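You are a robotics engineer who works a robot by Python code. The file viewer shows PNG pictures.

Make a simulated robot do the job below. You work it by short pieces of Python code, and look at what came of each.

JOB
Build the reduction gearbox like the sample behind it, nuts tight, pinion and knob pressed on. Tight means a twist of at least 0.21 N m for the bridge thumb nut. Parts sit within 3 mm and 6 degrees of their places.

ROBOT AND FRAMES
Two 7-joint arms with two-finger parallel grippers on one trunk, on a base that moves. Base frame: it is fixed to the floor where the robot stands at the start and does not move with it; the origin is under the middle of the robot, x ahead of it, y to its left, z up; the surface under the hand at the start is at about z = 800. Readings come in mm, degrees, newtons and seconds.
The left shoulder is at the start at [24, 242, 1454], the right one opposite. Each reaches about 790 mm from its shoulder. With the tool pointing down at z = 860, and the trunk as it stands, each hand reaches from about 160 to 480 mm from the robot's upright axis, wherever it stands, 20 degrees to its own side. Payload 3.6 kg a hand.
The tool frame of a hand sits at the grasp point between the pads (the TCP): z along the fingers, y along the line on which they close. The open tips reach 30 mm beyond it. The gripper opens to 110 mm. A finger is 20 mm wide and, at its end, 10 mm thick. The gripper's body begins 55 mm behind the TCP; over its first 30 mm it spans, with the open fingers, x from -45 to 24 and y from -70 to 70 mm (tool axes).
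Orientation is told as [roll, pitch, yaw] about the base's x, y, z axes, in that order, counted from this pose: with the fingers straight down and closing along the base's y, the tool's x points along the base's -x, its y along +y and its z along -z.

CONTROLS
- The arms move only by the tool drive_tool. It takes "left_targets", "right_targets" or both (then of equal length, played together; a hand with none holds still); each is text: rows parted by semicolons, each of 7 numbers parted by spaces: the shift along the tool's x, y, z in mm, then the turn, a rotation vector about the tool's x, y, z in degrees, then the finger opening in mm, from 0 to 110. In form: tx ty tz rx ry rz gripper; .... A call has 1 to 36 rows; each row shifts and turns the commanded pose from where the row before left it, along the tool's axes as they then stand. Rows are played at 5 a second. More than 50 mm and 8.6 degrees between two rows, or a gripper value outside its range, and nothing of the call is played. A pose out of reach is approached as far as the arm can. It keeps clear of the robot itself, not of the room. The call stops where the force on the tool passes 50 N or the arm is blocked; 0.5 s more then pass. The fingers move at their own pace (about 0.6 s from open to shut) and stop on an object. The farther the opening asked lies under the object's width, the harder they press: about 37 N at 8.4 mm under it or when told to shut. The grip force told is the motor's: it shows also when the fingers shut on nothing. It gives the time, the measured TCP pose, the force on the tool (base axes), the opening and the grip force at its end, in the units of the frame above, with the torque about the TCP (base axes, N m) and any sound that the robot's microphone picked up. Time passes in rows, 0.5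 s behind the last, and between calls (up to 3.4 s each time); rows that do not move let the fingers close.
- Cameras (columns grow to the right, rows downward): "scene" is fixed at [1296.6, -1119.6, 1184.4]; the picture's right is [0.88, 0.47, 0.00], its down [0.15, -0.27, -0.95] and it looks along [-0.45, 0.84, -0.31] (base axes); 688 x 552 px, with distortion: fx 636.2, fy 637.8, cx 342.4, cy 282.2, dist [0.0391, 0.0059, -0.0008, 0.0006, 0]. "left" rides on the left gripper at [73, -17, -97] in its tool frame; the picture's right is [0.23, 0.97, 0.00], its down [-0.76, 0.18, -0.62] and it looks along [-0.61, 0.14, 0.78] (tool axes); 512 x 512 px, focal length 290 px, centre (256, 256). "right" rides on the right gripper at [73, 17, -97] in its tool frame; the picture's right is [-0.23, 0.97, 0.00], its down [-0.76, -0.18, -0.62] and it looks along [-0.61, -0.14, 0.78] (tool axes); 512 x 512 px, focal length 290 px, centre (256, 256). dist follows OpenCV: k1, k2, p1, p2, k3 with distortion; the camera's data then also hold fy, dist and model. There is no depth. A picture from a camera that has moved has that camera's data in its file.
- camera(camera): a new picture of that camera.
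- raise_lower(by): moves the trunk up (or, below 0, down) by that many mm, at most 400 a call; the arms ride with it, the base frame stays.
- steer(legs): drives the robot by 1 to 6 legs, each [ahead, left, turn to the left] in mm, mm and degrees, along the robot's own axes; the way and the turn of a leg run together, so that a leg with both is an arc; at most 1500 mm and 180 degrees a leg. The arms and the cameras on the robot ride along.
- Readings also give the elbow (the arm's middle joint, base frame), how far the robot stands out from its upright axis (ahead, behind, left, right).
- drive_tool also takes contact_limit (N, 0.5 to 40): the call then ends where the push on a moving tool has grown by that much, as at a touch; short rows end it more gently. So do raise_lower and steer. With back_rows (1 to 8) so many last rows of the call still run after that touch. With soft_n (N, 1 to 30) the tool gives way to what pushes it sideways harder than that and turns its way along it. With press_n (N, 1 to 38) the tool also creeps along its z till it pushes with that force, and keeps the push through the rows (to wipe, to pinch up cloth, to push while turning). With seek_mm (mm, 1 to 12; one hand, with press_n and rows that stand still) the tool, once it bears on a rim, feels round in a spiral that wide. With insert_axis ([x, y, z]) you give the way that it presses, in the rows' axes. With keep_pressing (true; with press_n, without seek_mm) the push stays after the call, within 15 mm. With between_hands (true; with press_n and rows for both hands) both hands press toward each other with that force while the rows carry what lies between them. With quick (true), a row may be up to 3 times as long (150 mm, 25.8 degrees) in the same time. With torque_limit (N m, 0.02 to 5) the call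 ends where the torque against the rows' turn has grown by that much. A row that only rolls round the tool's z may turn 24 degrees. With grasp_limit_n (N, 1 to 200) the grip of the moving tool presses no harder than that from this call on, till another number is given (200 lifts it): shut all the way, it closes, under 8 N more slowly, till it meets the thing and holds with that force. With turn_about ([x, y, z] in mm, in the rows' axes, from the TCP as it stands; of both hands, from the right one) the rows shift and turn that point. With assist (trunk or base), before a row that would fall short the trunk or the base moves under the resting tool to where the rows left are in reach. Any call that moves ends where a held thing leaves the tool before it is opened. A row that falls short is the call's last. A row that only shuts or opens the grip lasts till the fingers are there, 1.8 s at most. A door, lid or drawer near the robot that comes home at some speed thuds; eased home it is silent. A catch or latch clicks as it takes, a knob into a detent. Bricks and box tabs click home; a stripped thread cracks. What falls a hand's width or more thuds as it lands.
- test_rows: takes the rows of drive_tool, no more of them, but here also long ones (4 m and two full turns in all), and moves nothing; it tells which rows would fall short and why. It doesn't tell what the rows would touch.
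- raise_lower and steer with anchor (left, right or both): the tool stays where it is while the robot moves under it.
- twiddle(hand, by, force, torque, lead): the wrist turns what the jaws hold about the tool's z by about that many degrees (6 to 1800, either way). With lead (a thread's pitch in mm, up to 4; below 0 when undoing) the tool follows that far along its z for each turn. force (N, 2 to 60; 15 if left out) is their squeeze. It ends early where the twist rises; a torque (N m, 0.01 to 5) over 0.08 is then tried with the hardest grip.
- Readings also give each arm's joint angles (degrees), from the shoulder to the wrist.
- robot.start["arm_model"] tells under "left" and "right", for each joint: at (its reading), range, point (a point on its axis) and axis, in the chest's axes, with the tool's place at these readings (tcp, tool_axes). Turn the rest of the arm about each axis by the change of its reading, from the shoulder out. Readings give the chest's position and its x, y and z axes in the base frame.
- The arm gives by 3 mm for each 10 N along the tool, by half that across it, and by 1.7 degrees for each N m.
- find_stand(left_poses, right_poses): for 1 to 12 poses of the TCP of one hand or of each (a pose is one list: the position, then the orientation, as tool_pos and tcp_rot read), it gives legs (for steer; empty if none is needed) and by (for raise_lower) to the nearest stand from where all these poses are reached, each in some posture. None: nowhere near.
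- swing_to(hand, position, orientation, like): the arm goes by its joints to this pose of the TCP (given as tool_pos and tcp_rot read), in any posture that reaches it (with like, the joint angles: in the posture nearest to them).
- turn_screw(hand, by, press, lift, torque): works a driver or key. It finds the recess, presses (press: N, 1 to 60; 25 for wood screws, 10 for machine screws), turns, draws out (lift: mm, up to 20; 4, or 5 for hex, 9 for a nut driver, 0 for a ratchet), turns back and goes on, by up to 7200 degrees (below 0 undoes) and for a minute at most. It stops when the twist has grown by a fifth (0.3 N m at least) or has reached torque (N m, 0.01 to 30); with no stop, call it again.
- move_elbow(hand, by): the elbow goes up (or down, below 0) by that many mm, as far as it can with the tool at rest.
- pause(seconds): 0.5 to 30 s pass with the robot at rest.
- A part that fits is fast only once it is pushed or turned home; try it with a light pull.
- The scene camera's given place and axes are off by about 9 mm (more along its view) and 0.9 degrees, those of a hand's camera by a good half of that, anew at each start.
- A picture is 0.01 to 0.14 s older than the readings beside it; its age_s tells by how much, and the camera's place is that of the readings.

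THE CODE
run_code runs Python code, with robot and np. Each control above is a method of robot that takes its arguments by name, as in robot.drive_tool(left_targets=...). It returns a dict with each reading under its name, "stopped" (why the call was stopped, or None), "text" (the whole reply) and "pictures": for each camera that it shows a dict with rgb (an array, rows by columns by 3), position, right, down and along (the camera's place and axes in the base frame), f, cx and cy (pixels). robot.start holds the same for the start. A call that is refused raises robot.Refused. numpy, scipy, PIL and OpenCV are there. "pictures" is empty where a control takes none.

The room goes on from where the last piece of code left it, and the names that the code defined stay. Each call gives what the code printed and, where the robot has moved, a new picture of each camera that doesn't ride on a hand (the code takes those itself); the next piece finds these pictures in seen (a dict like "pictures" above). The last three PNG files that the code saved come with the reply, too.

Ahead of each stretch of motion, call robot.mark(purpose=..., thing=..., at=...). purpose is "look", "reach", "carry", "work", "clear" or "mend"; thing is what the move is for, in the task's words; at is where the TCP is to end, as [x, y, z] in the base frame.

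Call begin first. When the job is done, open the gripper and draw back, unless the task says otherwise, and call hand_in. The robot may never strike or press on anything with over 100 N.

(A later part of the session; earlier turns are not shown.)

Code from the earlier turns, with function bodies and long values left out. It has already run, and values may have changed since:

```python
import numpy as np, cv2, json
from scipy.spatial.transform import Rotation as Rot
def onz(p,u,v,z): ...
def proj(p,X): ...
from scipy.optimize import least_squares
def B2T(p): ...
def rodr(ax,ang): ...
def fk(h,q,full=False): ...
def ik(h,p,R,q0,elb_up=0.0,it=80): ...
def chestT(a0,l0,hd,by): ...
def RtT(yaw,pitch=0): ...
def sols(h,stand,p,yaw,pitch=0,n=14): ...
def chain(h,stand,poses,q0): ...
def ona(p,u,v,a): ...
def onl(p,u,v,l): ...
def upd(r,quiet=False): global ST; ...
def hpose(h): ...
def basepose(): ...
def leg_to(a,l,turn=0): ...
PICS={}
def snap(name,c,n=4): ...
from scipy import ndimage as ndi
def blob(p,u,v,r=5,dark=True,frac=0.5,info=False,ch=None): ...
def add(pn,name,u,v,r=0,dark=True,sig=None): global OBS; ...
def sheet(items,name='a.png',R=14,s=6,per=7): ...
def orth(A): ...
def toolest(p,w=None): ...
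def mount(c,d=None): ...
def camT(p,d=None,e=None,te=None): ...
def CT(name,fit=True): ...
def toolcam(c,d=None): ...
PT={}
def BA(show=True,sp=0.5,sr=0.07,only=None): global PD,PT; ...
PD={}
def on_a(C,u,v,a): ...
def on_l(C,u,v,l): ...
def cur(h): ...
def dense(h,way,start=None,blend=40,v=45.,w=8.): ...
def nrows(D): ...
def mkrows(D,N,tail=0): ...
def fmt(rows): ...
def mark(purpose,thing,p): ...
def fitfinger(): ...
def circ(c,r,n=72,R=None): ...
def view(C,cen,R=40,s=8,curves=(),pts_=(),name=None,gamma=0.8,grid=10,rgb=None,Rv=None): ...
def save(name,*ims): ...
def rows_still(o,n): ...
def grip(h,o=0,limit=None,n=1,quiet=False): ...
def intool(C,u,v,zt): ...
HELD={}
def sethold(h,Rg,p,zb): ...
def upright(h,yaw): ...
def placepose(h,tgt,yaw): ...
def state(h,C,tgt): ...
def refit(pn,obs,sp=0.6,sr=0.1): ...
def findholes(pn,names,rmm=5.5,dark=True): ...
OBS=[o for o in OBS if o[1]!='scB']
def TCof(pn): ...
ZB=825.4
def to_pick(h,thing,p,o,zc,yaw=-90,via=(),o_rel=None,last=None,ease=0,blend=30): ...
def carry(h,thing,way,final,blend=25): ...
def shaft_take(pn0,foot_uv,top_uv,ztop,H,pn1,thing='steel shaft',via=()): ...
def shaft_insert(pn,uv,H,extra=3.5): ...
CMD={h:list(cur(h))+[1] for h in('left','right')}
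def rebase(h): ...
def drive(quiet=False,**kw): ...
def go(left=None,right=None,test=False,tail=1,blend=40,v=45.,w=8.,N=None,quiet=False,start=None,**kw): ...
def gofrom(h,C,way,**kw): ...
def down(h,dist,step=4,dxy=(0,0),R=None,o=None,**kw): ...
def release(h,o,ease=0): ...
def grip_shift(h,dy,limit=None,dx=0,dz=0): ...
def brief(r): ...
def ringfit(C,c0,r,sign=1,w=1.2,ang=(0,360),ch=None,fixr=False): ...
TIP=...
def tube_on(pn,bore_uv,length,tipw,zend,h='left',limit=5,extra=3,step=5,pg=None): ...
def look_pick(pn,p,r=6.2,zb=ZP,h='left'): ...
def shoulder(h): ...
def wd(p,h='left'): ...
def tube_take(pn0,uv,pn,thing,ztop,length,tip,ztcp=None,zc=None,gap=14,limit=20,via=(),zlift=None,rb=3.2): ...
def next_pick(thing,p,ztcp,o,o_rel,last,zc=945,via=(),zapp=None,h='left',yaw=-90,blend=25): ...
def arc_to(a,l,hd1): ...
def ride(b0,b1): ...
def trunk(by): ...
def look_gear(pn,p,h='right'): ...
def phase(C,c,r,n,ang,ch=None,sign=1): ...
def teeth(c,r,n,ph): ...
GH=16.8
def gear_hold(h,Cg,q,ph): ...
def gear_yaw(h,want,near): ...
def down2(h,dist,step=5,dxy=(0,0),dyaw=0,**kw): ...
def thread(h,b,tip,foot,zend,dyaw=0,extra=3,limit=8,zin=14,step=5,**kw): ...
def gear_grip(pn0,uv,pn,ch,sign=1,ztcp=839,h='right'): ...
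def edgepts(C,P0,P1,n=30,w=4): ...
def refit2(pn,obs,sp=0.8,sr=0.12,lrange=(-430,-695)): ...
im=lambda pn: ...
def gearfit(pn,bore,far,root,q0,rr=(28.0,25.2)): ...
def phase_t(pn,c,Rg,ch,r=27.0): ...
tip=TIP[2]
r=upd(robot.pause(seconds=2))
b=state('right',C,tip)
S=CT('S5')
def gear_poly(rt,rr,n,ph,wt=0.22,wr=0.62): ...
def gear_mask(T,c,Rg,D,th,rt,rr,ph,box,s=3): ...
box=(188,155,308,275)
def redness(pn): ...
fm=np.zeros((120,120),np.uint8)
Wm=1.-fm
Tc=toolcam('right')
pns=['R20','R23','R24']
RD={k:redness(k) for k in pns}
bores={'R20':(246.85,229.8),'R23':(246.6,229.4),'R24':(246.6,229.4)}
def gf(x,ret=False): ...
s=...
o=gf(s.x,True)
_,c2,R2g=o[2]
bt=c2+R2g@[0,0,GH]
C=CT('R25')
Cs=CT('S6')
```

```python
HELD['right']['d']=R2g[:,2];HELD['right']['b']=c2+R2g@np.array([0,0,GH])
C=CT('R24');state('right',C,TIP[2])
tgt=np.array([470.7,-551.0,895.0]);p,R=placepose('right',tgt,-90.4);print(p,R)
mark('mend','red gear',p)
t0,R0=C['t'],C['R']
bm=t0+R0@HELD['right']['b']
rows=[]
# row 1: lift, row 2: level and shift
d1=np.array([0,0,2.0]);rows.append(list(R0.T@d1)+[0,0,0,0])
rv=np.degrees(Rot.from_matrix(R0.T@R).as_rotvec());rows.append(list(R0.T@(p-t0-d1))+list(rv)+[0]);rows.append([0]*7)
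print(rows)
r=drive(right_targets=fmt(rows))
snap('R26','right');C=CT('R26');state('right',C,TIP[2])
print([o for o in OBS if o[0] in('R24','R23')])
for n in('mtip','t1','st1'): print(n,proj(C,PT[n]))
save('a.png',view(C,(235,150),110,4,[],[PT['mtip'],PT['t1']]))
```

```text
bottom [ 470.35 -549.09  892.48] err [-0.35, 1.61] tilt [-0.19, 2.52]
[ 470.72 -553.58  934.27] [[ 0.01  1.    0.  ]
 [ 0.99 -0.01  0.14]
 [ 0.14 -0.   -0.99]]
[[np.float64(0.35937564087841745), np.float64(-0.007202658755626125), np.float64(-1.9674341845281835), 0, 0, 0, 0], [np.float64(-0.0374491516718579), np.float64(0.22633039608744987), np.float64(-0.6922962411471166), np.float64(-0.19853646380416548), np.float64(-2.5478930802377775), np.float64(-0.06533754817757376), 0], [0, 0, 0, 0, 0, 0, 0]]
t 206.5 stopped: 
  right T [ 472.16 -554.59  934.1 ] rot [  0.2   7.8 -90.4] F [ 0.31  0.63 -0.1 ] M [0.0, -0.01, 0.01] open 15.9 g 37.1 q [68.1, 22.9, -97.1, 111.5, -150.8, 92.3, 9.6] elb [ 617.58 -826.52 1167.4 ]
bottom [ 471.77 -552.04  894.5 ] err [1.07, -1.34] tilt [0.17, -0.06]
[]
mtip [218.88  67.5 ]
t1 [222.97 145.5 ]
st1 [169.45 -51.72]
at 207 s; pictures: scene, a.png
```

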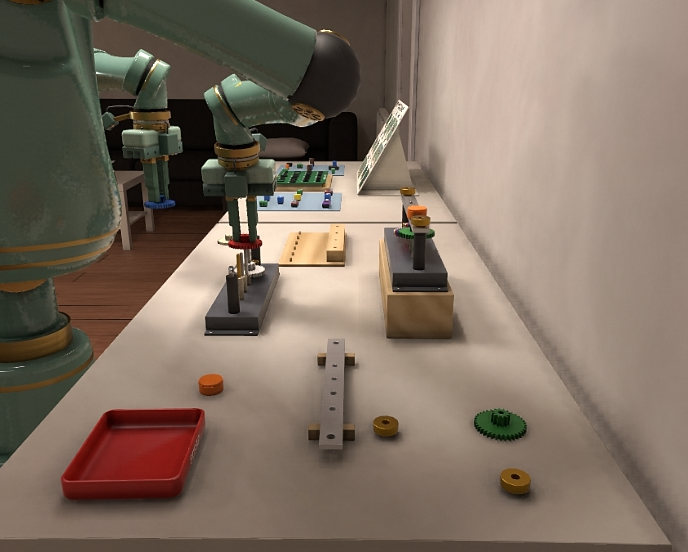

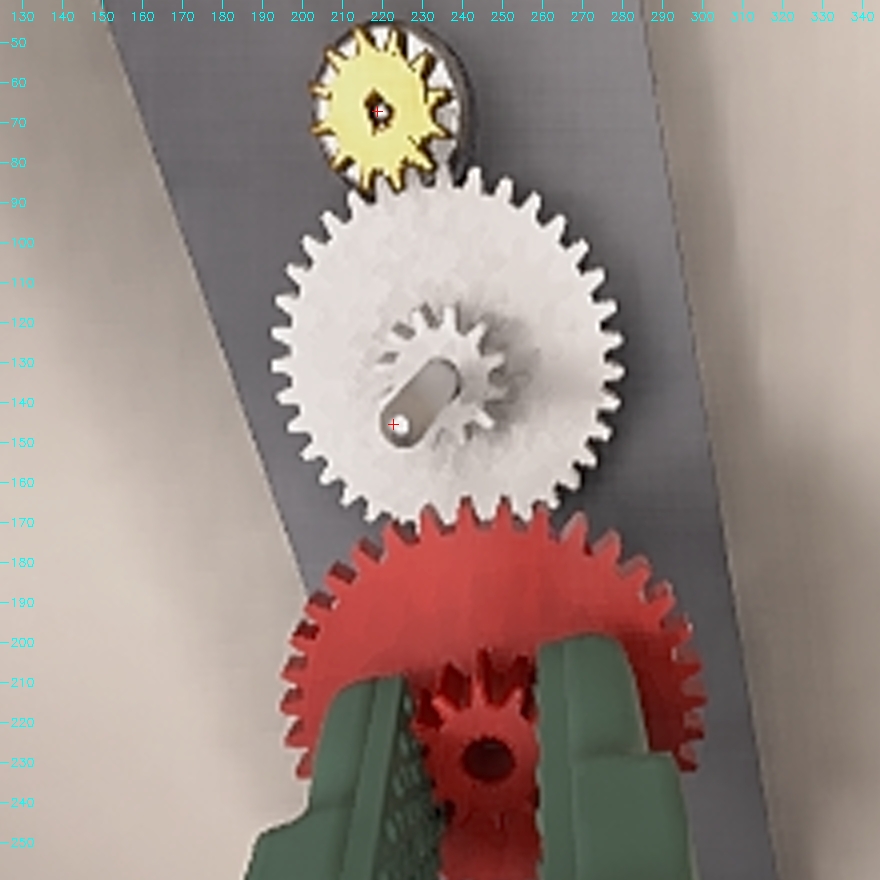

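```python
u1=blob(PICS['R26'],224.8,145.5,4,dark=False);um=blob(PICS['R26'],219.7,67.5,3,dark=False);print(u1,um)
C=refit2('R26',[('t1',u1),('mtip',um)]);state('right',C,TIP[2])
for pn in('R24','R26'):
    T=TCof(pn);print(ringfit(T,c2,3.1))
T=TCof('R26')
cw=c2+R2g@np.array([0,0,11.])
save('a.png',view(TCof('R24'),(247,215),60,7,[circ(cw,28.3,R=R2g),circ(c2,3.1,R=R2g)]),view(T,(247,215),60,7,[circ(cw,28.3,R=R2g),circ(c2,3.1,R=R2g)]))
```

```text
(224.41905887799243, 145.68796524292745) (219.80498639647243, 67.46412421427901)
R26 pose corr [-0.64, 0.24, 0.17, -0.04, 0.05, -0.05] res px [-0.1, -0.1, 0.2, 0.1] edges [26]
bottom [ 471.1  -551.83  894.66] err [0.4, -1.13] tilt [0.12, -0.1]
(array([-0.64, -0.08, 22.62]), 3.43, 0.12, 48)
(array([-0.66, -0.08, 22.62]), 3.44, 0.11, 48)
at 207 s; pictures: a.png
```

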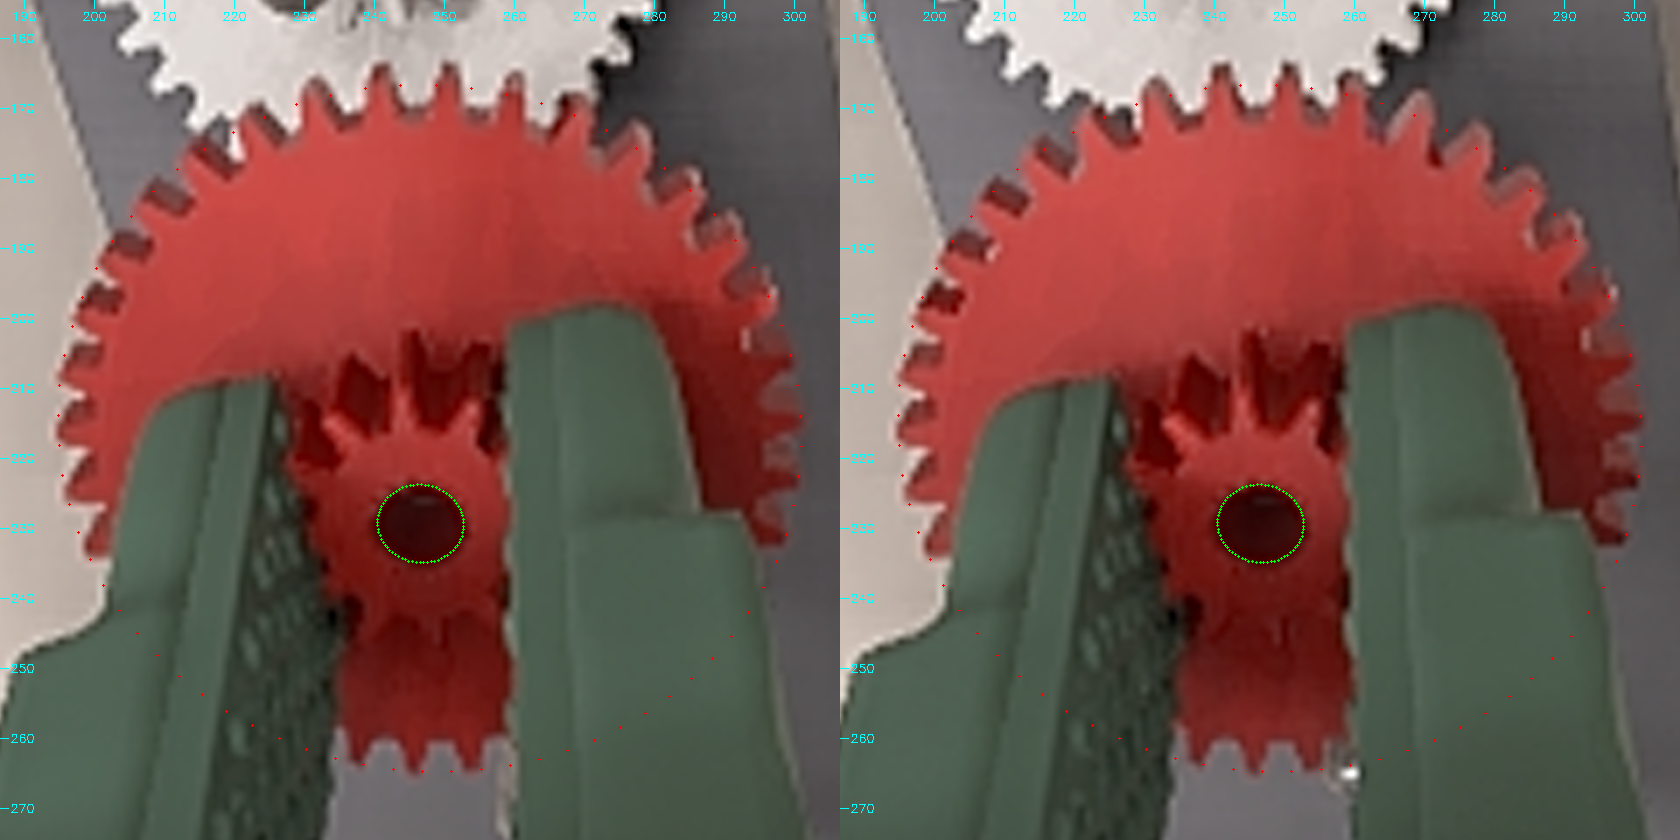

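```python
b=C['t']+C['R']@HELD['right']['b']
mark('carry','red gear',(470.7,-553.6,ZB+19.5+39.3))
tip=np.array([470.8,-551.4,893.6])
r=thread('right',b,tip,(470.8,-551.7),ZB+19.5,limit=4.5,step=4,extra=2)
snap('R27','right');C=CT('R27');state('right',C,PT['h2'])
save('a.png',view(C,(240,170),110,4))
```

```text
t 209.8 stopped: 
  right T [ 469.03 -554.58  883.6 ] rot [  0.1   7.8 -90.5] F [-0.67 -0.45  2.5 ] M [0.02, 0.01, -0.01] open 15.9 g 37.3 q [62.5, 21.5, -99.0, 104.6, -153.6, 86.2, 9.4] elb [ 601.88 -829.26 1142.3 ]
bottom [ 469.5  -551.96  843.29] err [-1.16, -0.58] tilt [0.11, -0.05]
at 210 s; pictures: scene, a.png
```

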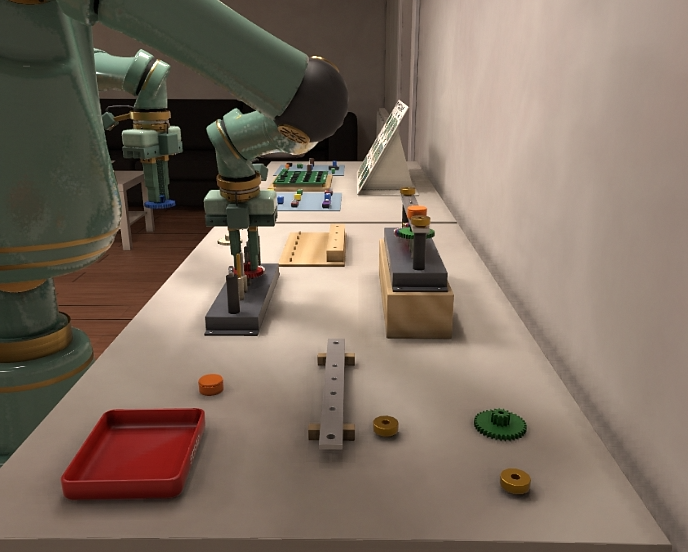

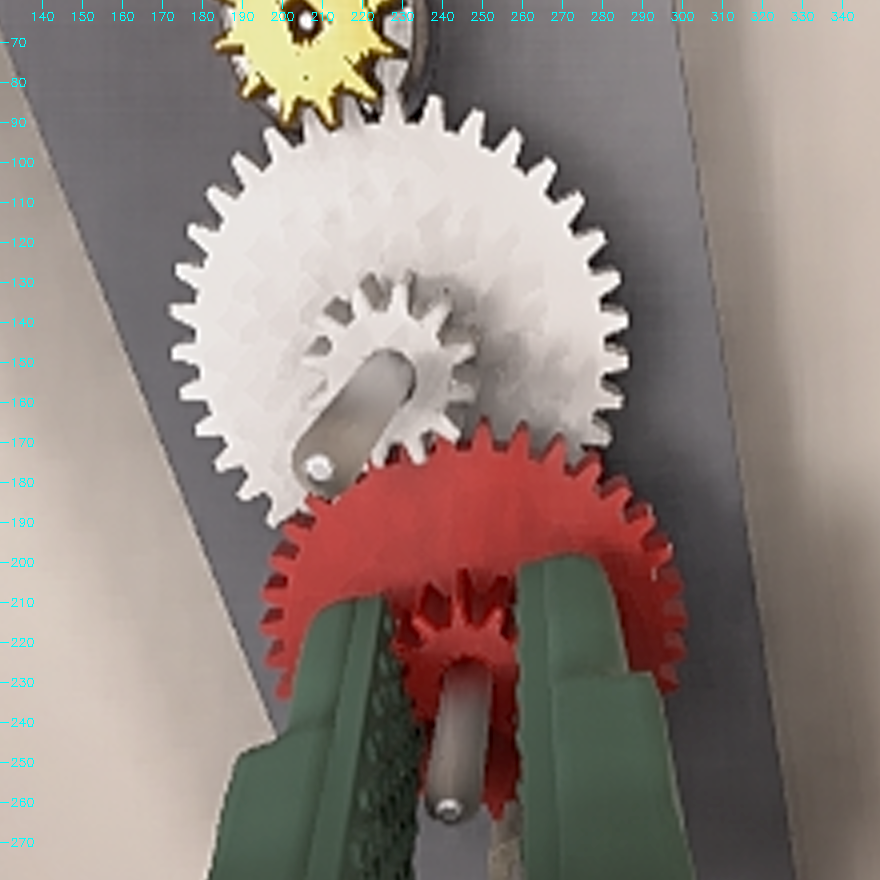

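```python
t,R=CMD['right'][:2];mark('clear','red gear',(t[0],t[1]-4,950))
release('right',32,ease=1.2)
t,R=CMD['right'][:2]
r=go(right=[((t[0],t[1],925),R,32),((t[0]+1,t[1]-4,950),-90,34)],blend=15)
snap('R28','right');C=CT('R28')
save('a.png',view(C,(240,185),125,4,[],[PT['mtip'],PT['t1'],TIP[2],TIP[3],TIP[4]]))
```

```text
rows 5 t 212.3 stopped: 
  right T [ 472.15 -560.62  949.9 ] rot [  0.    0.2 -89.9] F [ 0.18 -0.31  0.5 ] M [-0.04, 0.01, 0.0] open 33.5 g 0.0 q [72.6, 19.7, -98.1, 109.0, -144.4, 99.1, 5.9] elb [ 618.35 -805.19 1188.8 ]
at 212 s; pictures: scene, a.png
```

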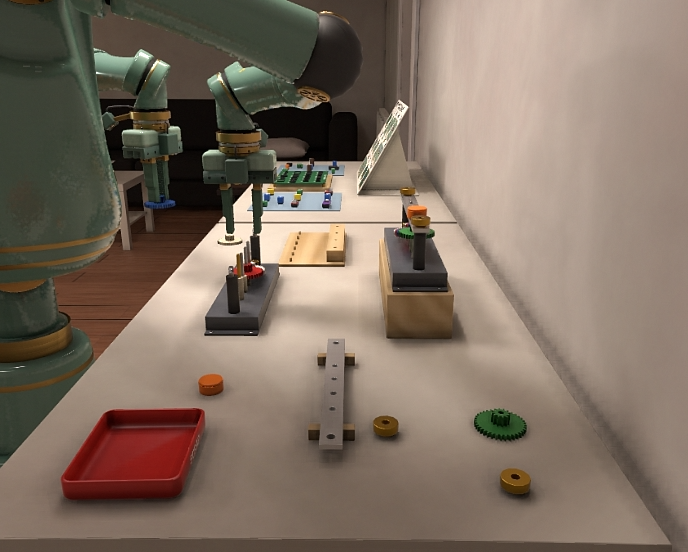

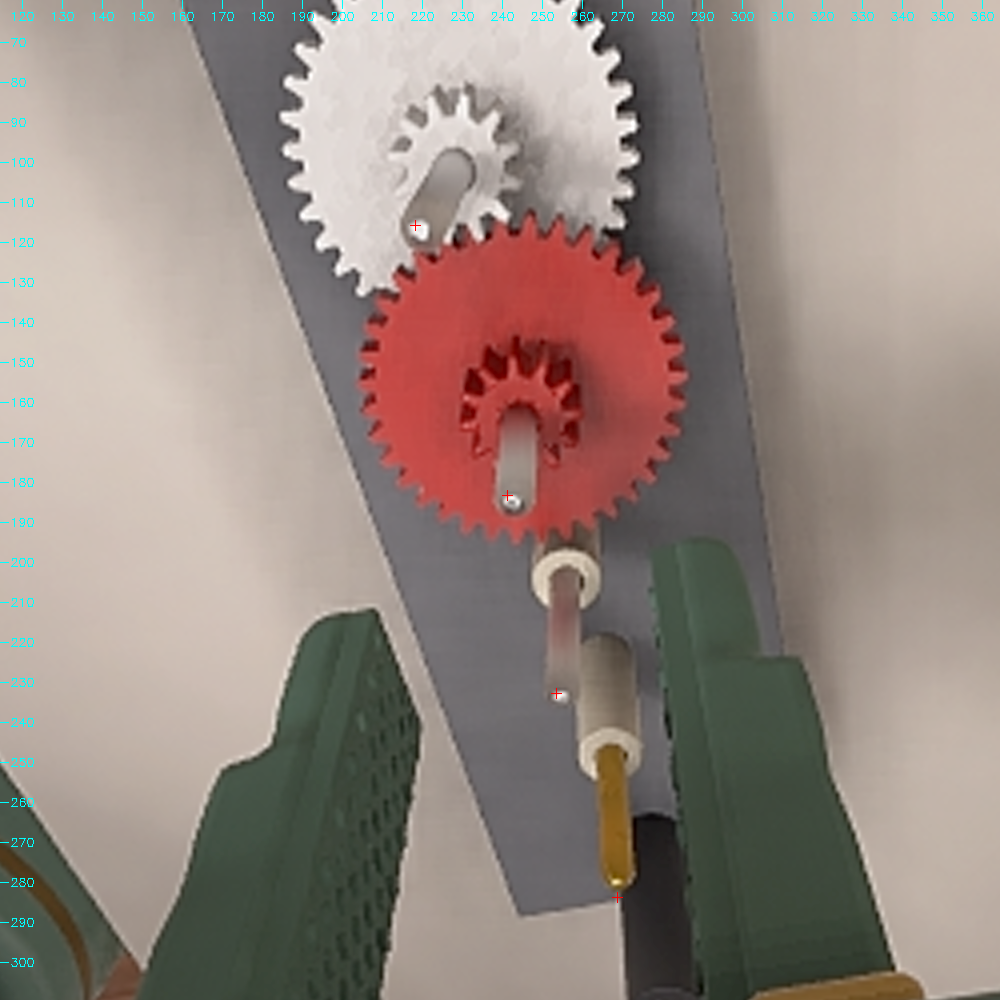

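```python
P=PICS['R28'];C=CT('R28');print(proj(C,PT['mtip']),proj(C,PT['bc3']))
um=blob(P,*proj(C,PT['mtip']),3,dark=False);u1=blob(P,219.2,116.7,4,dark=False);u2=blob(P,242.3,185,3.5,dark=False);u3=blob(P,254.7,233.4,3,dark=False);u4=blob(P,268.7,280,2.5,dark=False)
print(um,u1,u2,u3,u4)
C=refit2('R28',[('mtip',um),('t1',u1),('bc3',(244.2,288.5))])
for u,z in((u1,893.6),(u2,893.6),(u3,893.6),(u4,903.8),(u4,902),(u4,900.8)): print(onz(C,*u,z))
cr=np.array([470.7,-551.3,ZB+19.5+5.8]);ph=phase(C,cr,27,36,(100,250),[1,-0.5,-0.5]);ph2=phase(C,cr,27,36,(-70,60),[1,-0.5,-0.5]);print(ph,ph2)
ch=np.array([470.7,-551.3,ZB+19.5+16.8]);print(phase(C,ch,9.3,12,(0,360),[1,0,0]))
save('a.png',view(C,cr,50,10,[teeth(cr,28,36,ph2[0]),teeth(ch,10,12,ph2[0]),circ(ch,3.1)]),view(C,(262,262),40,10,[],[u3,u4]))
Cg=CT('L37g');print(Cg['t'],Cg['R'],PICS['L37g']['open'])
save('b.png',view(TCof('L37g'),(255,205),65,7),view(TCof('L40'),(255,205),65,7))
```

```text
[211.18  28.32] [243.69 288.15]
(211.75020370742405, 28.96271787543591) (219.46578415305163, 116.99269321528939) (242.63489037693057, 184.50595816682858) (254.58313254443487, 233.47183846592534) (268.5063550384432, 279.9953051643194)
R28 pose corr [-0.45, 0.51, -0.19, -0.05, 0.05, -0.12] res px [0.2, 0.1, -0.0, -0.2, 0.4, -0.2] edges [45]
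[ 468.8  -513.58  893.6 ]
[ 470.8  -550.95  893.6 ]
[ 469.63 -585.57  893.6 ]
[ 471.64 -618.66  903.8 ]
[ 471.36 -620.35  902.  ]
[ 471.17 -621.47  900.8 ]
(2.93, 9.2, 36) (3.38, 6.9, 36)
(24.06, 4.7, 11)
[ 738.79 -304.87  838.93] [[-0.  1.  0.]
 [ 1.  0.  0.]
 [ 0.  0. -1.]] 15.7
at 212 s; pictures: a.png, b.png
```

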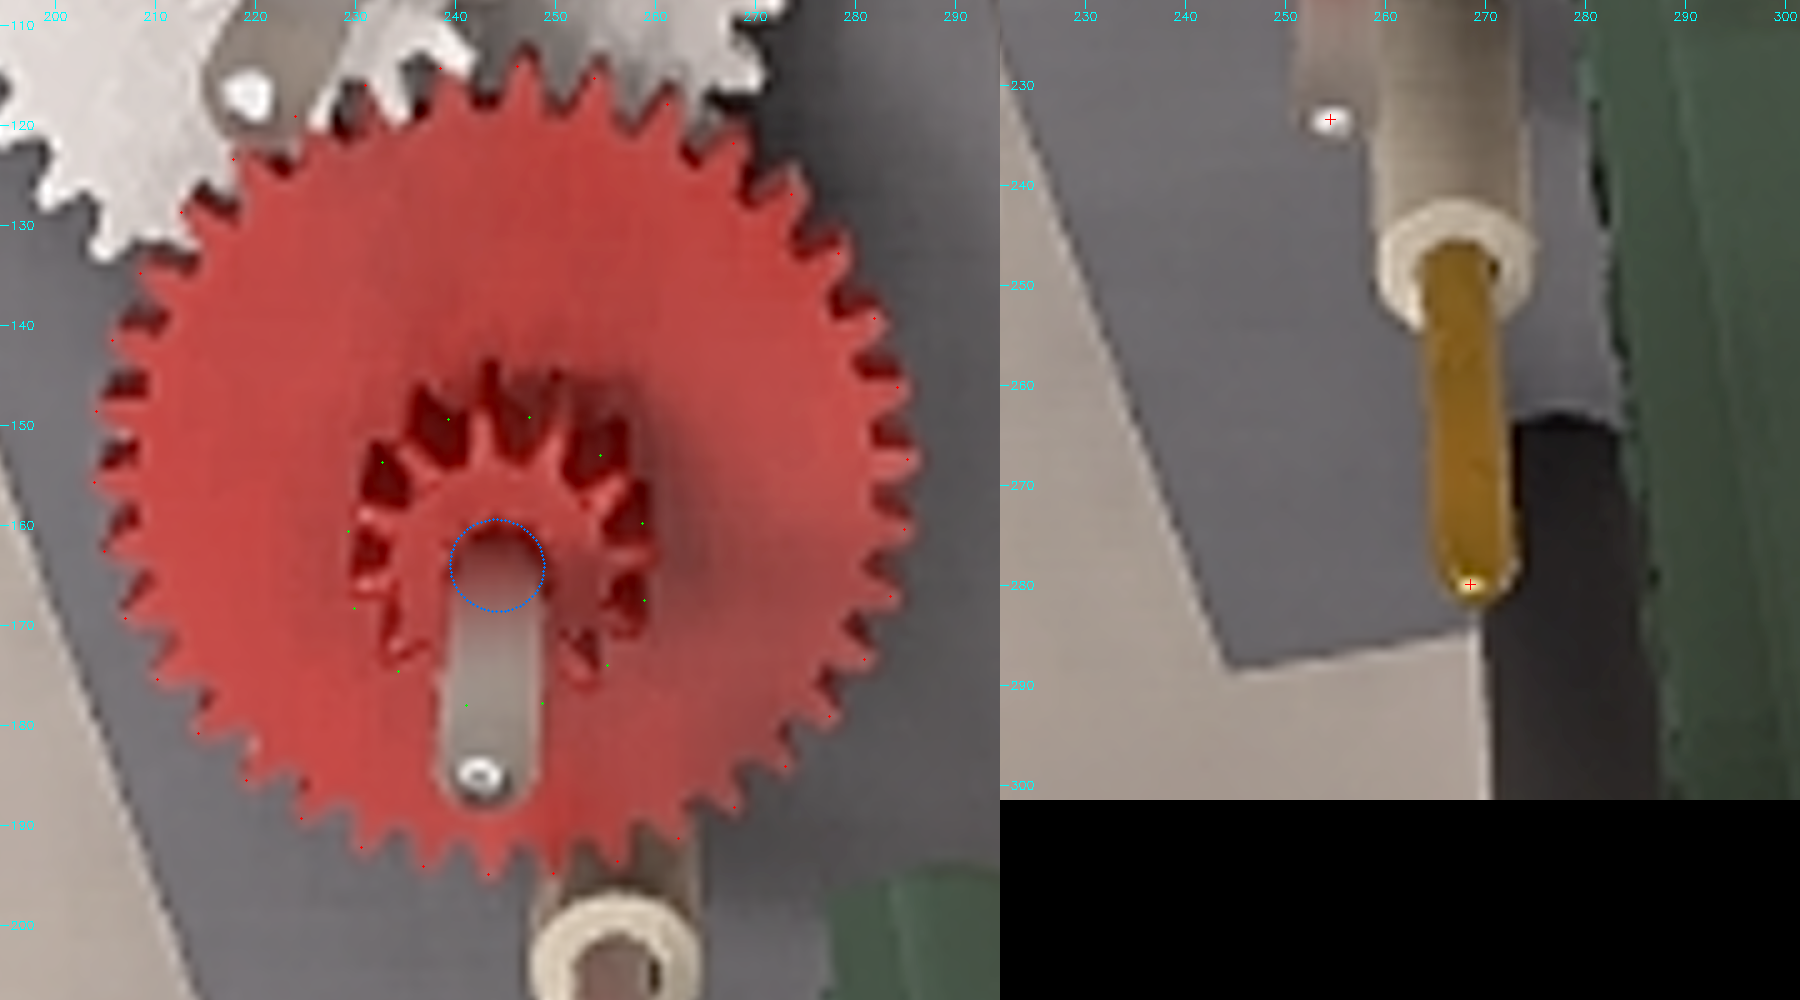

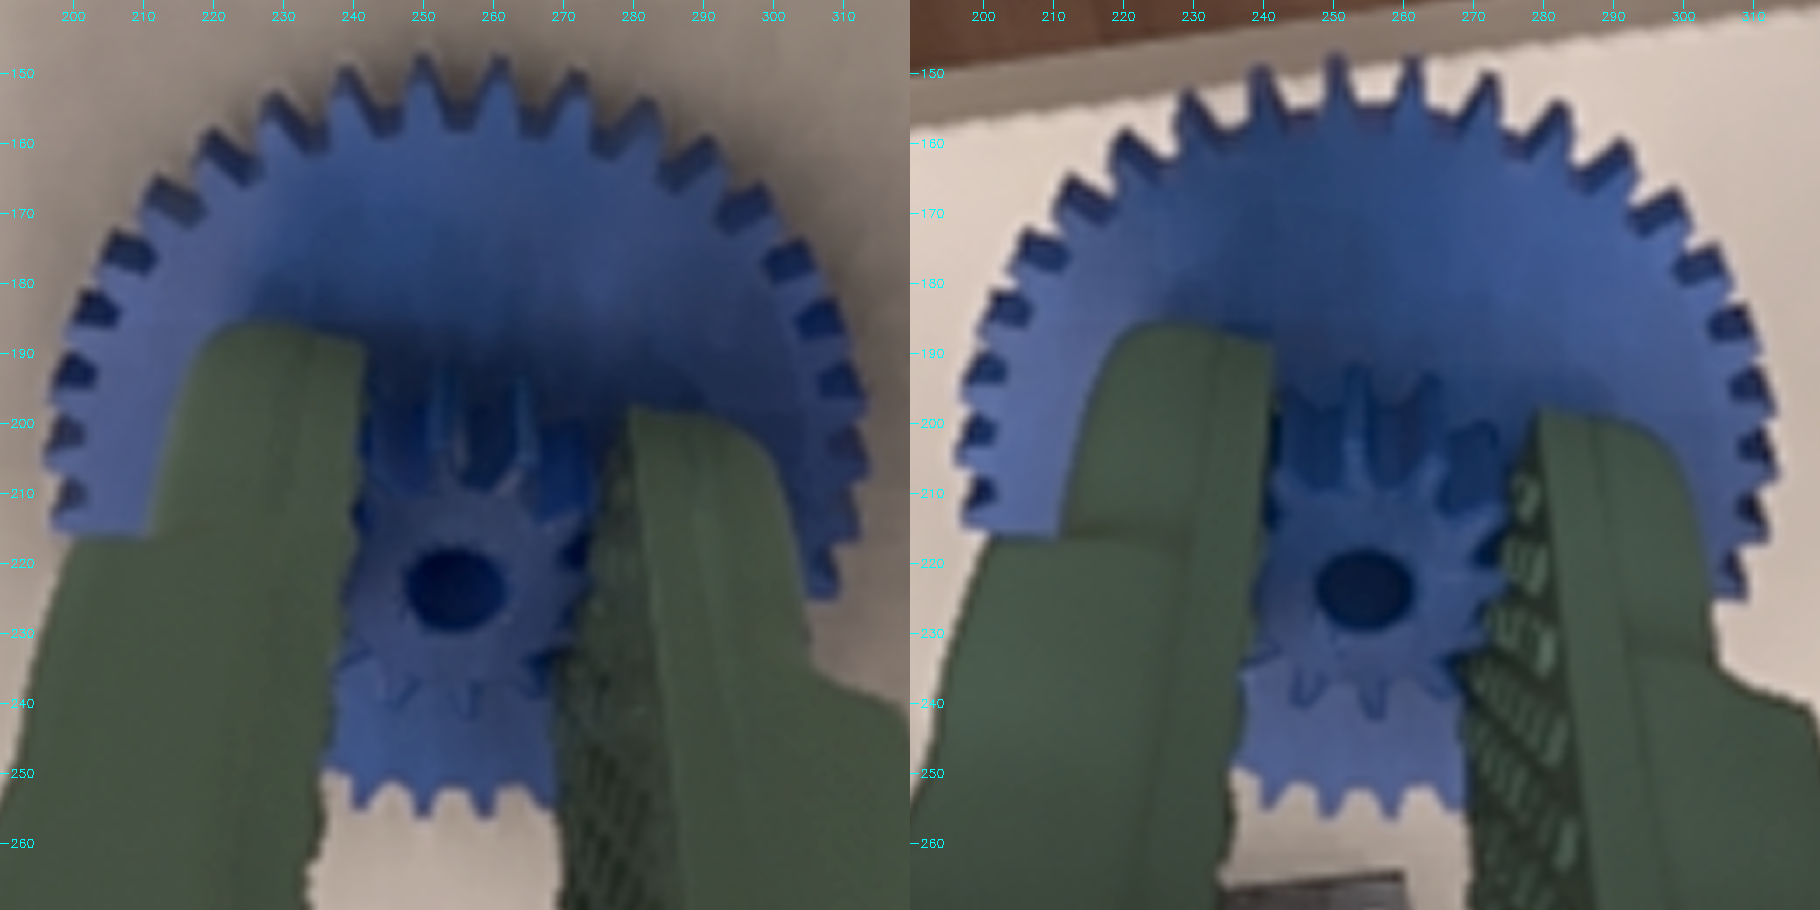

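```python
def rect(C,c,R=32,s=14,gamma=0.8,Rg=None):
    xs=np.arange(-R*s,R*s)/s;X,Y=np.meshgrid(xs,-xs);D=np.stack([X.ravel(),Y.ravel(),0*X.ravel()],1)
    if Rg is not None: D=D@Rg.T
    uv=proj(C,np.array(c)+D).astype(np.float32).reshape(len(xs),len(xs),2)
    a=cv2.remap(C['rgb'],uv[...,0],uv[...,1],cv2.INTER_CUBIC);return np.ascontiguousarray((255*(a/255.)**gamma).astype(np.uint8))
C=CT('R28');Cg=CT('L37g');T=TCof('L37g');zt=Cg['t'][2]-816.8;q=ringfit(T,(-1.1,0,zt),3.1);print(q);q=q[0]
cb=Cg['t']+Cg['R']@q
save('a.png',rect(C,ch,14,30),rect(Cg,cb,14,30))
save('b.png',rect(C,cr,33,13),rect(Cg,cb-[0,0,11],33,13))
for n in(35,36,37,38,39): print(n,phase(Cg,cb-[0,0,11],27.8,n,(20,160),[-1,0,1]))
print([k for k in PICS if k.startswith('R1') or k.startswith('R2')])
```

```text
(array([-1.75,  0.03, 22.13]), 3.24, 0.08, 48)
35 (5.89, 3.3, 38)
36 (8.48, 4.5, 38)
37 (1.14, 5.2, 38)
38 (3.66, 5.4, 38)
39 (6.05, 4.9, 38)
['R1', 'R2', 'R10', 'R11', 'R12', 'R13', 'R14g', 'R15', 'R16', 'R17', 'R18', 'R19g', 'R20', 'R21', 'R22', 'R23', 'R24', 'R25', 'R26', 'R27', 'R28']
at 212 s; pictures: a.png, b.png
```

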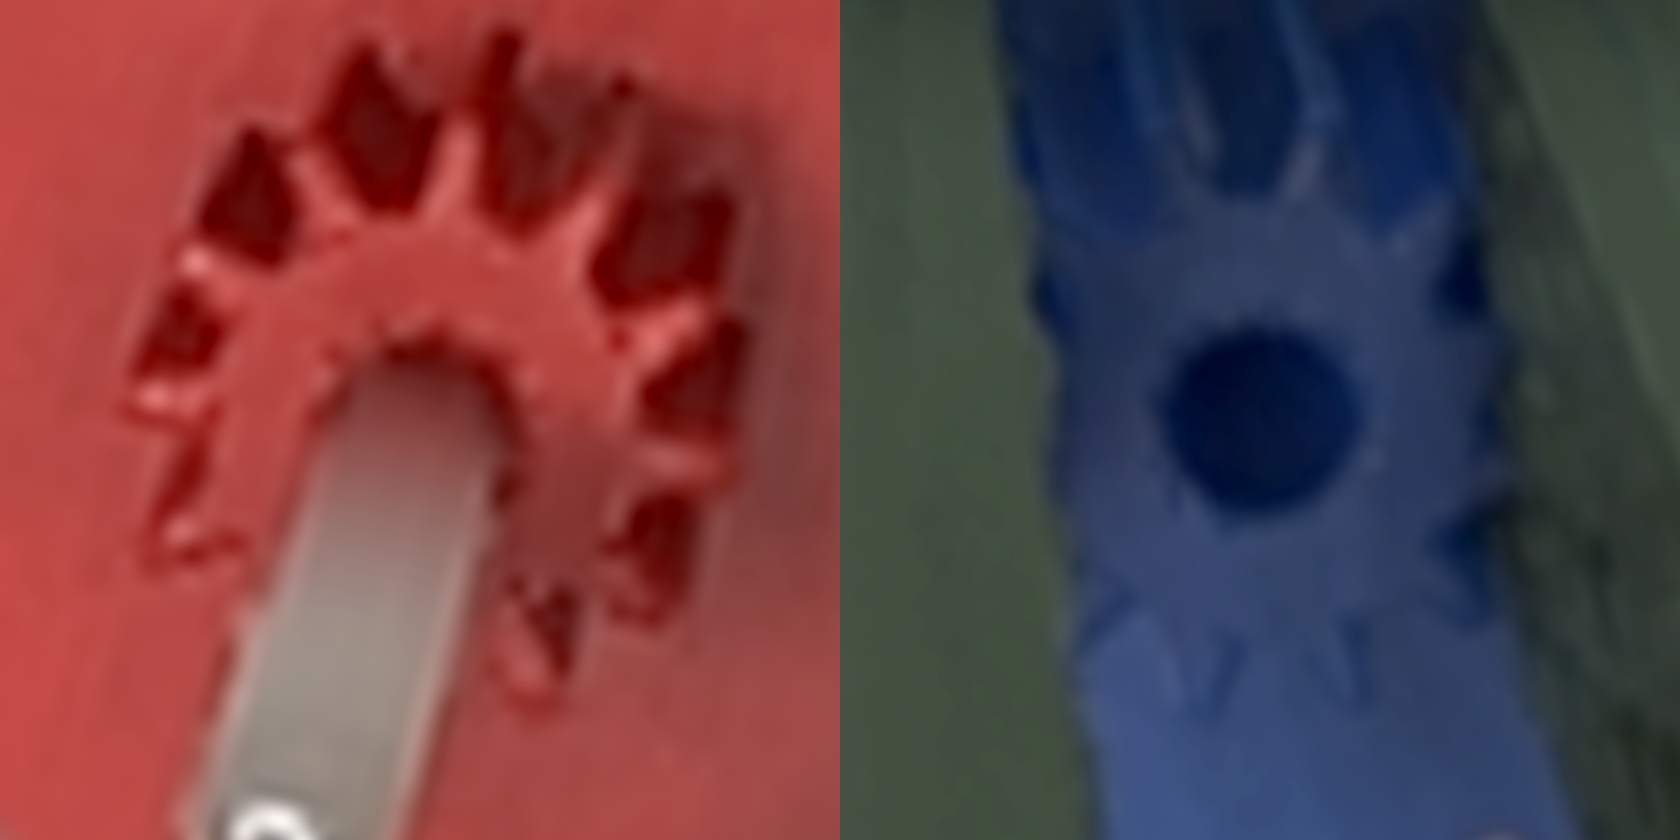

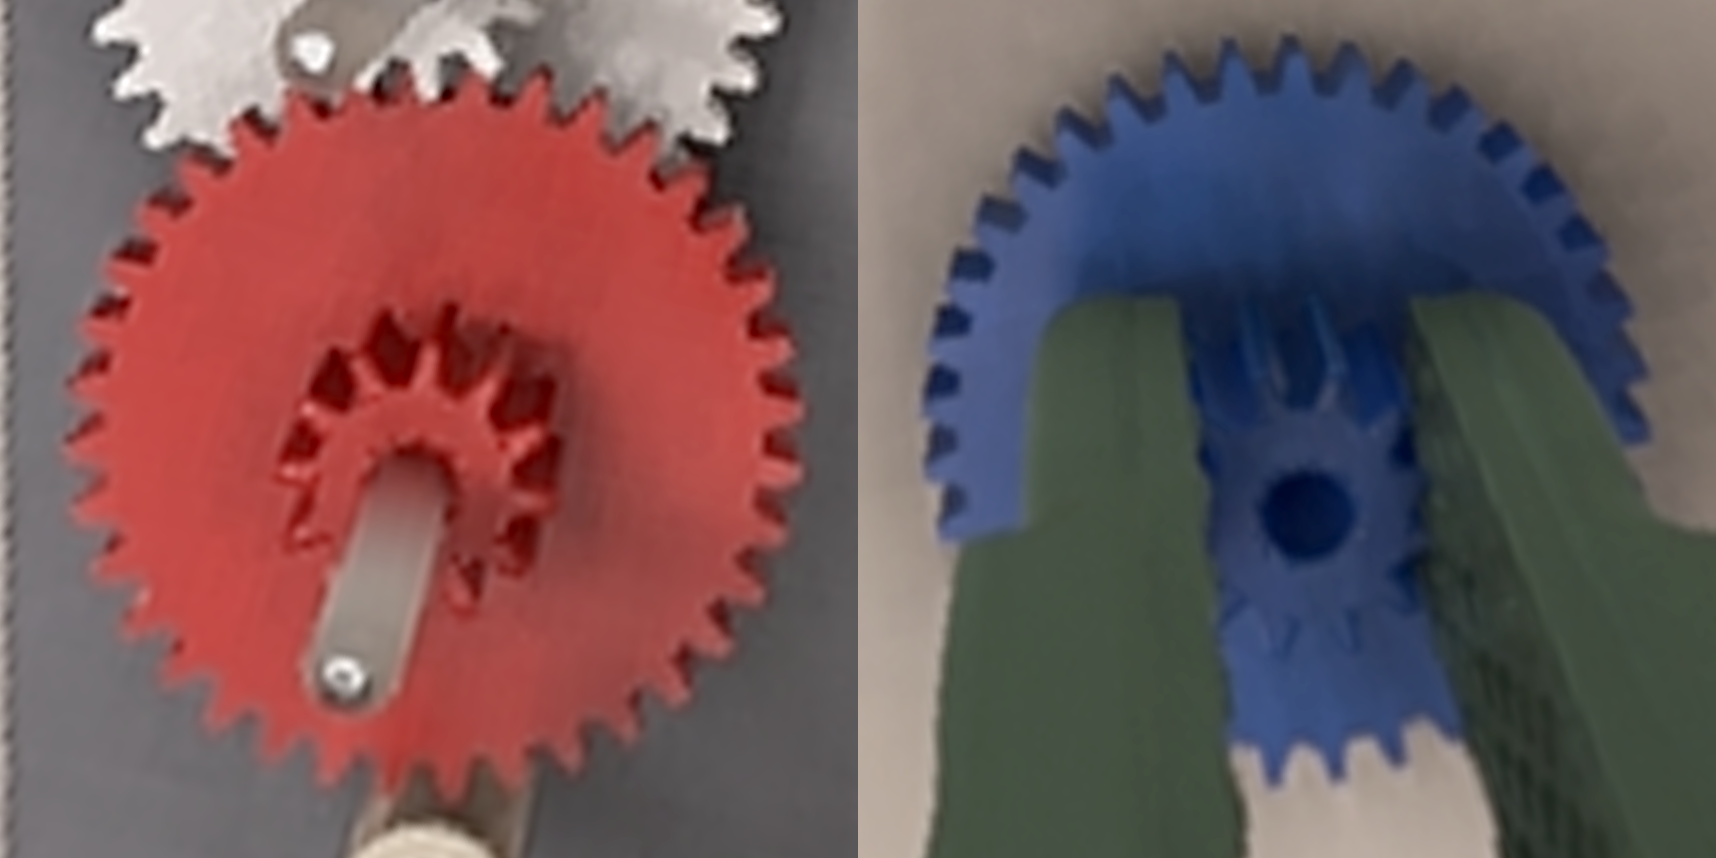

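```python
ims=[]
for k,p in PICS.items():
    if k[0]=='L' and k not in('L38','L39','L40'):
        C_=CT(k);X=np.array([739,-305.7,806.]);d=(X-C_['position'])@C_['along']
        if d>30:
            uv=proj(C_,X)
            if 20<uv[0]<490 and 20<uv[1]<300: print(k,uv,round(d),C_['t'],p['open'])
```

```text
L1 [374.47 298.49] 468 [ 413.35 -385.97 1043.27] 110.0
L2 [465.15 182.23] 346 [ 578.57 -510.82 1044.11] 110.0
L10 [415.25 155.77] 228 [ 614.97 -323.9   945.86] 20.2
L11 [415.46 156.19] 228 [ 614.88 -323.79  945.33] 20.2
L12 [416.35 156.16] 228 [ 613.9  -324.03  945.61] 20.2
L13 [445.84 179.64] 191 [ 615.13 -324.41  898.06] 16.4
L14 [446.65 179.97] 191 [ 613.96 -324.19  897.98] 4.9
L18 [399.6  254.59] 227 [ 613.15 -262.17  896.1 ] 17.0
L19g [398.17 250.91] 226 [ 614.48 -264.27  896.69] 4.9
L20 [360.13 293.5 ] 271 [ 614.87 -203.83  908.08] 17.2
L21g [359.07 293.58] 272 [ 615.66 -203.22  908.7 ] 4.6
L36 [254.96 211.45] 138 [ 739.18 -304.91  837.88] 34.2
L37g [255.32 210.52] 139 [ 738.79 -304.87  838.93] 15.7
at 212 s; pictures: none, as the robot has not moved
```

```python
from scipy.optimize import minimize
T=TCof('L40');im=T['rgb'].astype(np.float32)
box=(188,138,324,266);x0,y0,x1,y1=box
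sub=im[y0:y1,x0:x1];bl=(sub[...,2]-sub[...,0])/(sub.sum(2)+30)
green=(sub[...,1]>sub[...,2]+2)&(sub[...,1]>sub[...,0]+5);valid=~ndi.binary_dilation(green,iterations=3)
lum=sub[...,0];
YY,XX=np.mgrid[y0:y1,x0:x1]
isb=bl>0.06
bgv=np.median(lum[(~isb)&valid&(YY>165)]);fg=ndi.grey_erosion(lum,size=5)
M=np.clip((bgv-lum)/(bgv-np.minimum(fg,100)),0,1);M[ndi.binary_erosion(isb,iterations=2)]=1
valid&=~((YY<160)&(~ndi.binary_dilation(isb,iterations=2))&(lum<170))
valid&=~((YY>262))
valid&=ndi.binary_dilation(isb,iterations=3)
def gmask(T,c,Rg,D,th,rt,rr,n,ph,box,s=3):
    x0,y0,x1,y1=box;m=np.zeros(((y1-y0)*s,(x1-x0)*s),np.uint8);P=gear_poly(rt,rr,n,ph)
    for z in np.linspace(D,D+th,6):
        uv=(proj(T,c+(P+[0,0,z])@Rg.T)-[x0,y0]+0.5)*s-0.5;cv2.fillPoly(m,[np.round(uv*16).astype(np.int32)],255,cv2.LINE_AA,4)
    return cv2.GaussianBlur(cv2.resize(m,(x1-x0,y1-y0),interpolation=cv2.INTER_AREA).astype(np.float32)/255,(0,0),0.8)
res={}
for n in(36,37,38):
    best=None
    for ph0 in np.arange(0,360/n,2.):
        f=lambda x:((gmask(T,np.array([x[0],x[1],x[2]]),np.eye(3),11,5.8,x[3],x[3]-3.2,n,x[4],box)-M)*valid).ravel()
        s=least_squares(f,[-1.5,0,22.1,28.2,ph0],diff_step=None,x_scale=1,jac=lambda x,f=f:np.stack([(f(x+0.15*e)-f(x-0.15*e))/0.3 for e in np.eye(5)],1),max_nfev=15)
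        if best is None or s.cost<best.cost: best=s
    res[n]=best;print(n,best.cost,best.x)
n=min(res,key=lambda k:res[k].cost);x=res[n].x
m=gmask(T,x[:3],np.eye(3),11,5.8,x[3],x[3]-3.2,n,x[4],box)
g=lambda a:cv2.resize(np.repeat((np.clip(a,0,1)*255).astype(np.uint8)[...,None],3,2),None,fx=5,fy=5,interpolation=cv2.INTER_NEAREST)
save('a.png',g(M*valid),g(0.5+(m-M)*valid))
save('b.png',rect(CT('L36'),np.array([739,-305.7,806.]),35,12),rect(CT('L13'),np.array([739,-305.7,806.]),35,12))
```

```text
36 13.757436 [-1.47 -0.04 22.44 27.96  2.64]
37 43.14527 [-2.43  0.14 23.17 28.41  2.3 ]
38 54.758892 [-2.71  0.21 23.64 28.51  1.97]
at 212 s; pictures: a.png, b.png
```

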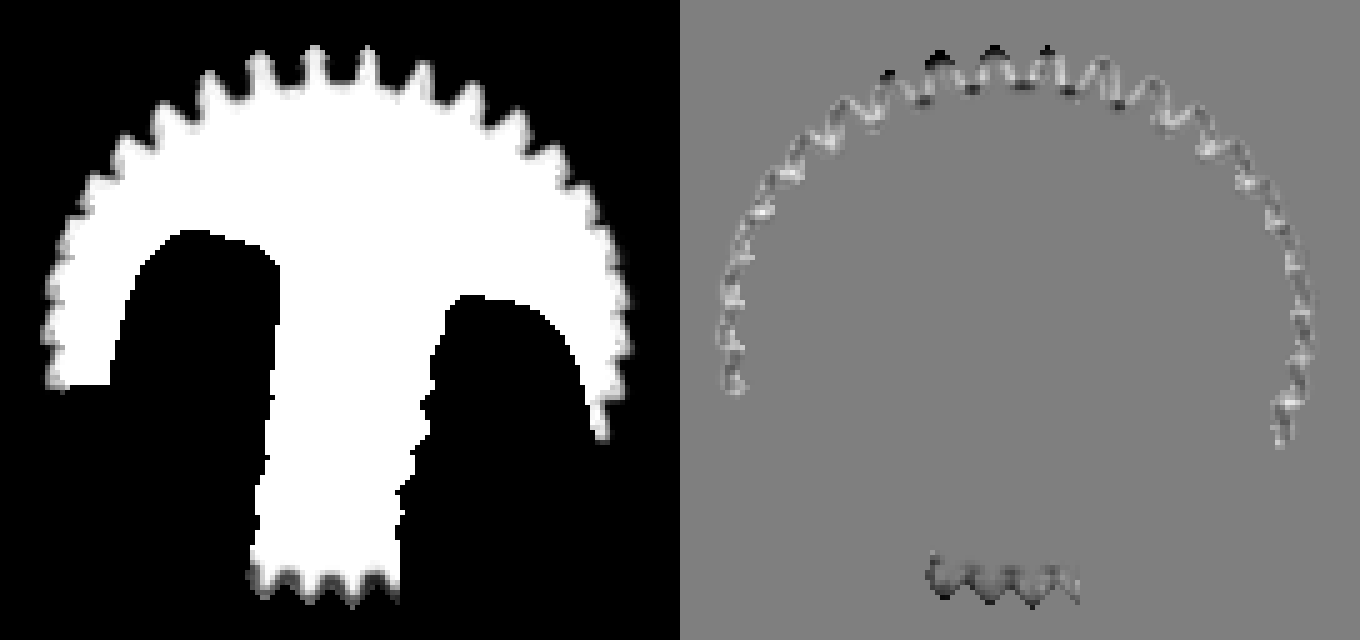

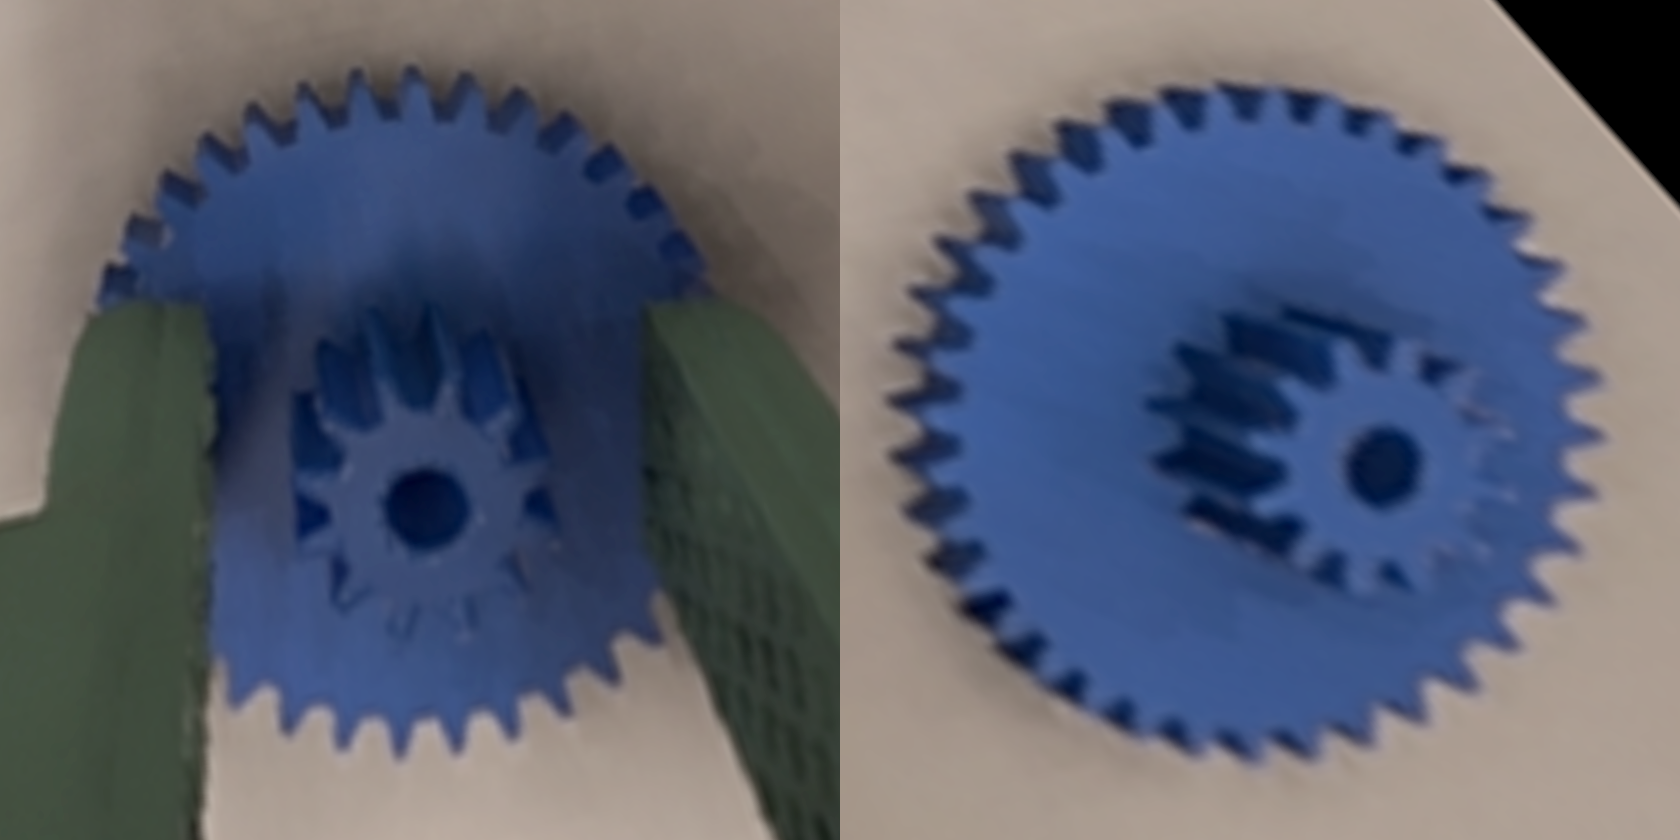

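```python
TIP[1]=np.array([468.8,-513.55,893.6]);TIP[2]=np.array([470.8,-550.95,893.6]);TIP[3]=np.array([469.63,-585.57,893.6]);PT['t2']=TIP[2].copy()
HELD['left']=dict(d=np.array([0,0,1.]),b=np.array([-1.35,0,39.0]))
pL,RL=placepose('left',(469.63,-585.57,904.5),-50.1);print(pL)
g=PT['green']
WL=[((pL[0],pL[1],985),RL,0),(pL,RL,0)]
WR=[((650,-820,955),-90,34),((g[0],g[1],900),-90,34),((g[0],g[1],838.6),-90,34)]
r=go(left=WL,right=WR,test=True,blend=30)
print(wd(pL,'left'),wd((g[0],g[1],838),'right'))
```

```text
[ 468.76 -584.53  943.5 ]
16 every row is in reach
441 553
at 212 s; pictures: scene
```

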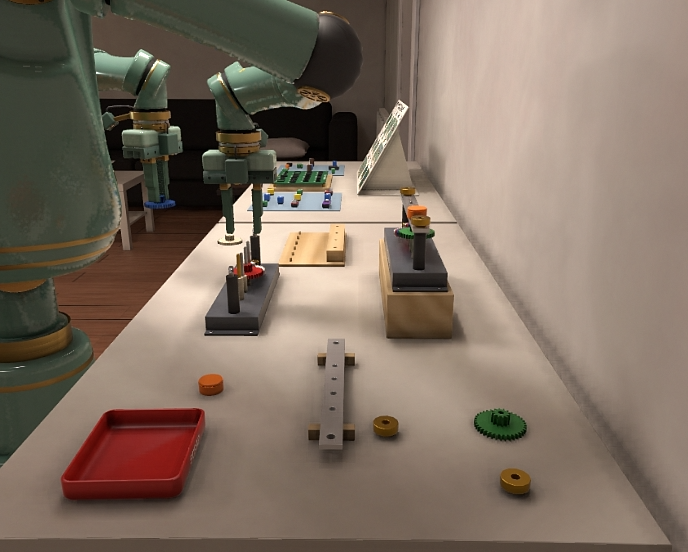

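```python
WR=[((650,-820,955),-90,34),((g[0],g[1],900),-90,34),((g[0],g[1],841.5),-90,34)]
mark('carry','blue gear',pL);ACTIVE=['left','right']
r=go(left=WL,right=WR,blend=30,tail=2,grasp_limit_n=200)
snap('R29','right');snap('L41','left')
C=CT('L41');state('left',C,TIP[3])
save('a.png',view(C,(256,170),170,3,[],[PT['mtip'],TIP[1],TIP[2],TIP[3],TIP[4],PT['st2']]))
Cr=CT('R29');save('b.png',view(Cr,g,60,7,[circ(g,3.2),circ(g,10.3)]))
```

```text
rows 16 t 216.2 stopped: 
  left T [ 468.56 -583.56  941.4 ] rot [ -0.1  -0.1 -49.8] F [ 0.36 -0.4  -0.7 ] M [0.03, -0.0, -0.01] open 15.5 g 37.0 q [61.5, 4.4, -88.8, 97.1, 95.2, -113.0, 44.7] elb [ 293.12 -352.6  1134.6 ]
  right T [ 820.31 -955.57  841.5 ] rot [  0.    0.2 -89.9] F [ 0.05  0.31 -0.3 ] M [0.02, -0.01, 0.03] open 33.5 g 0.0 q [60.0, 62.9, -95.6, 58.5, -99.9, 60.4, -78.1] elb [  604.07 -1039.23  1204.7 ]
bottom [ 469.41 -584.43  902.8 ] err [-0.22, 1.14] tilt [-0.01, -0.13]
at 216 s; pictures: scene, a.png, b.png
```

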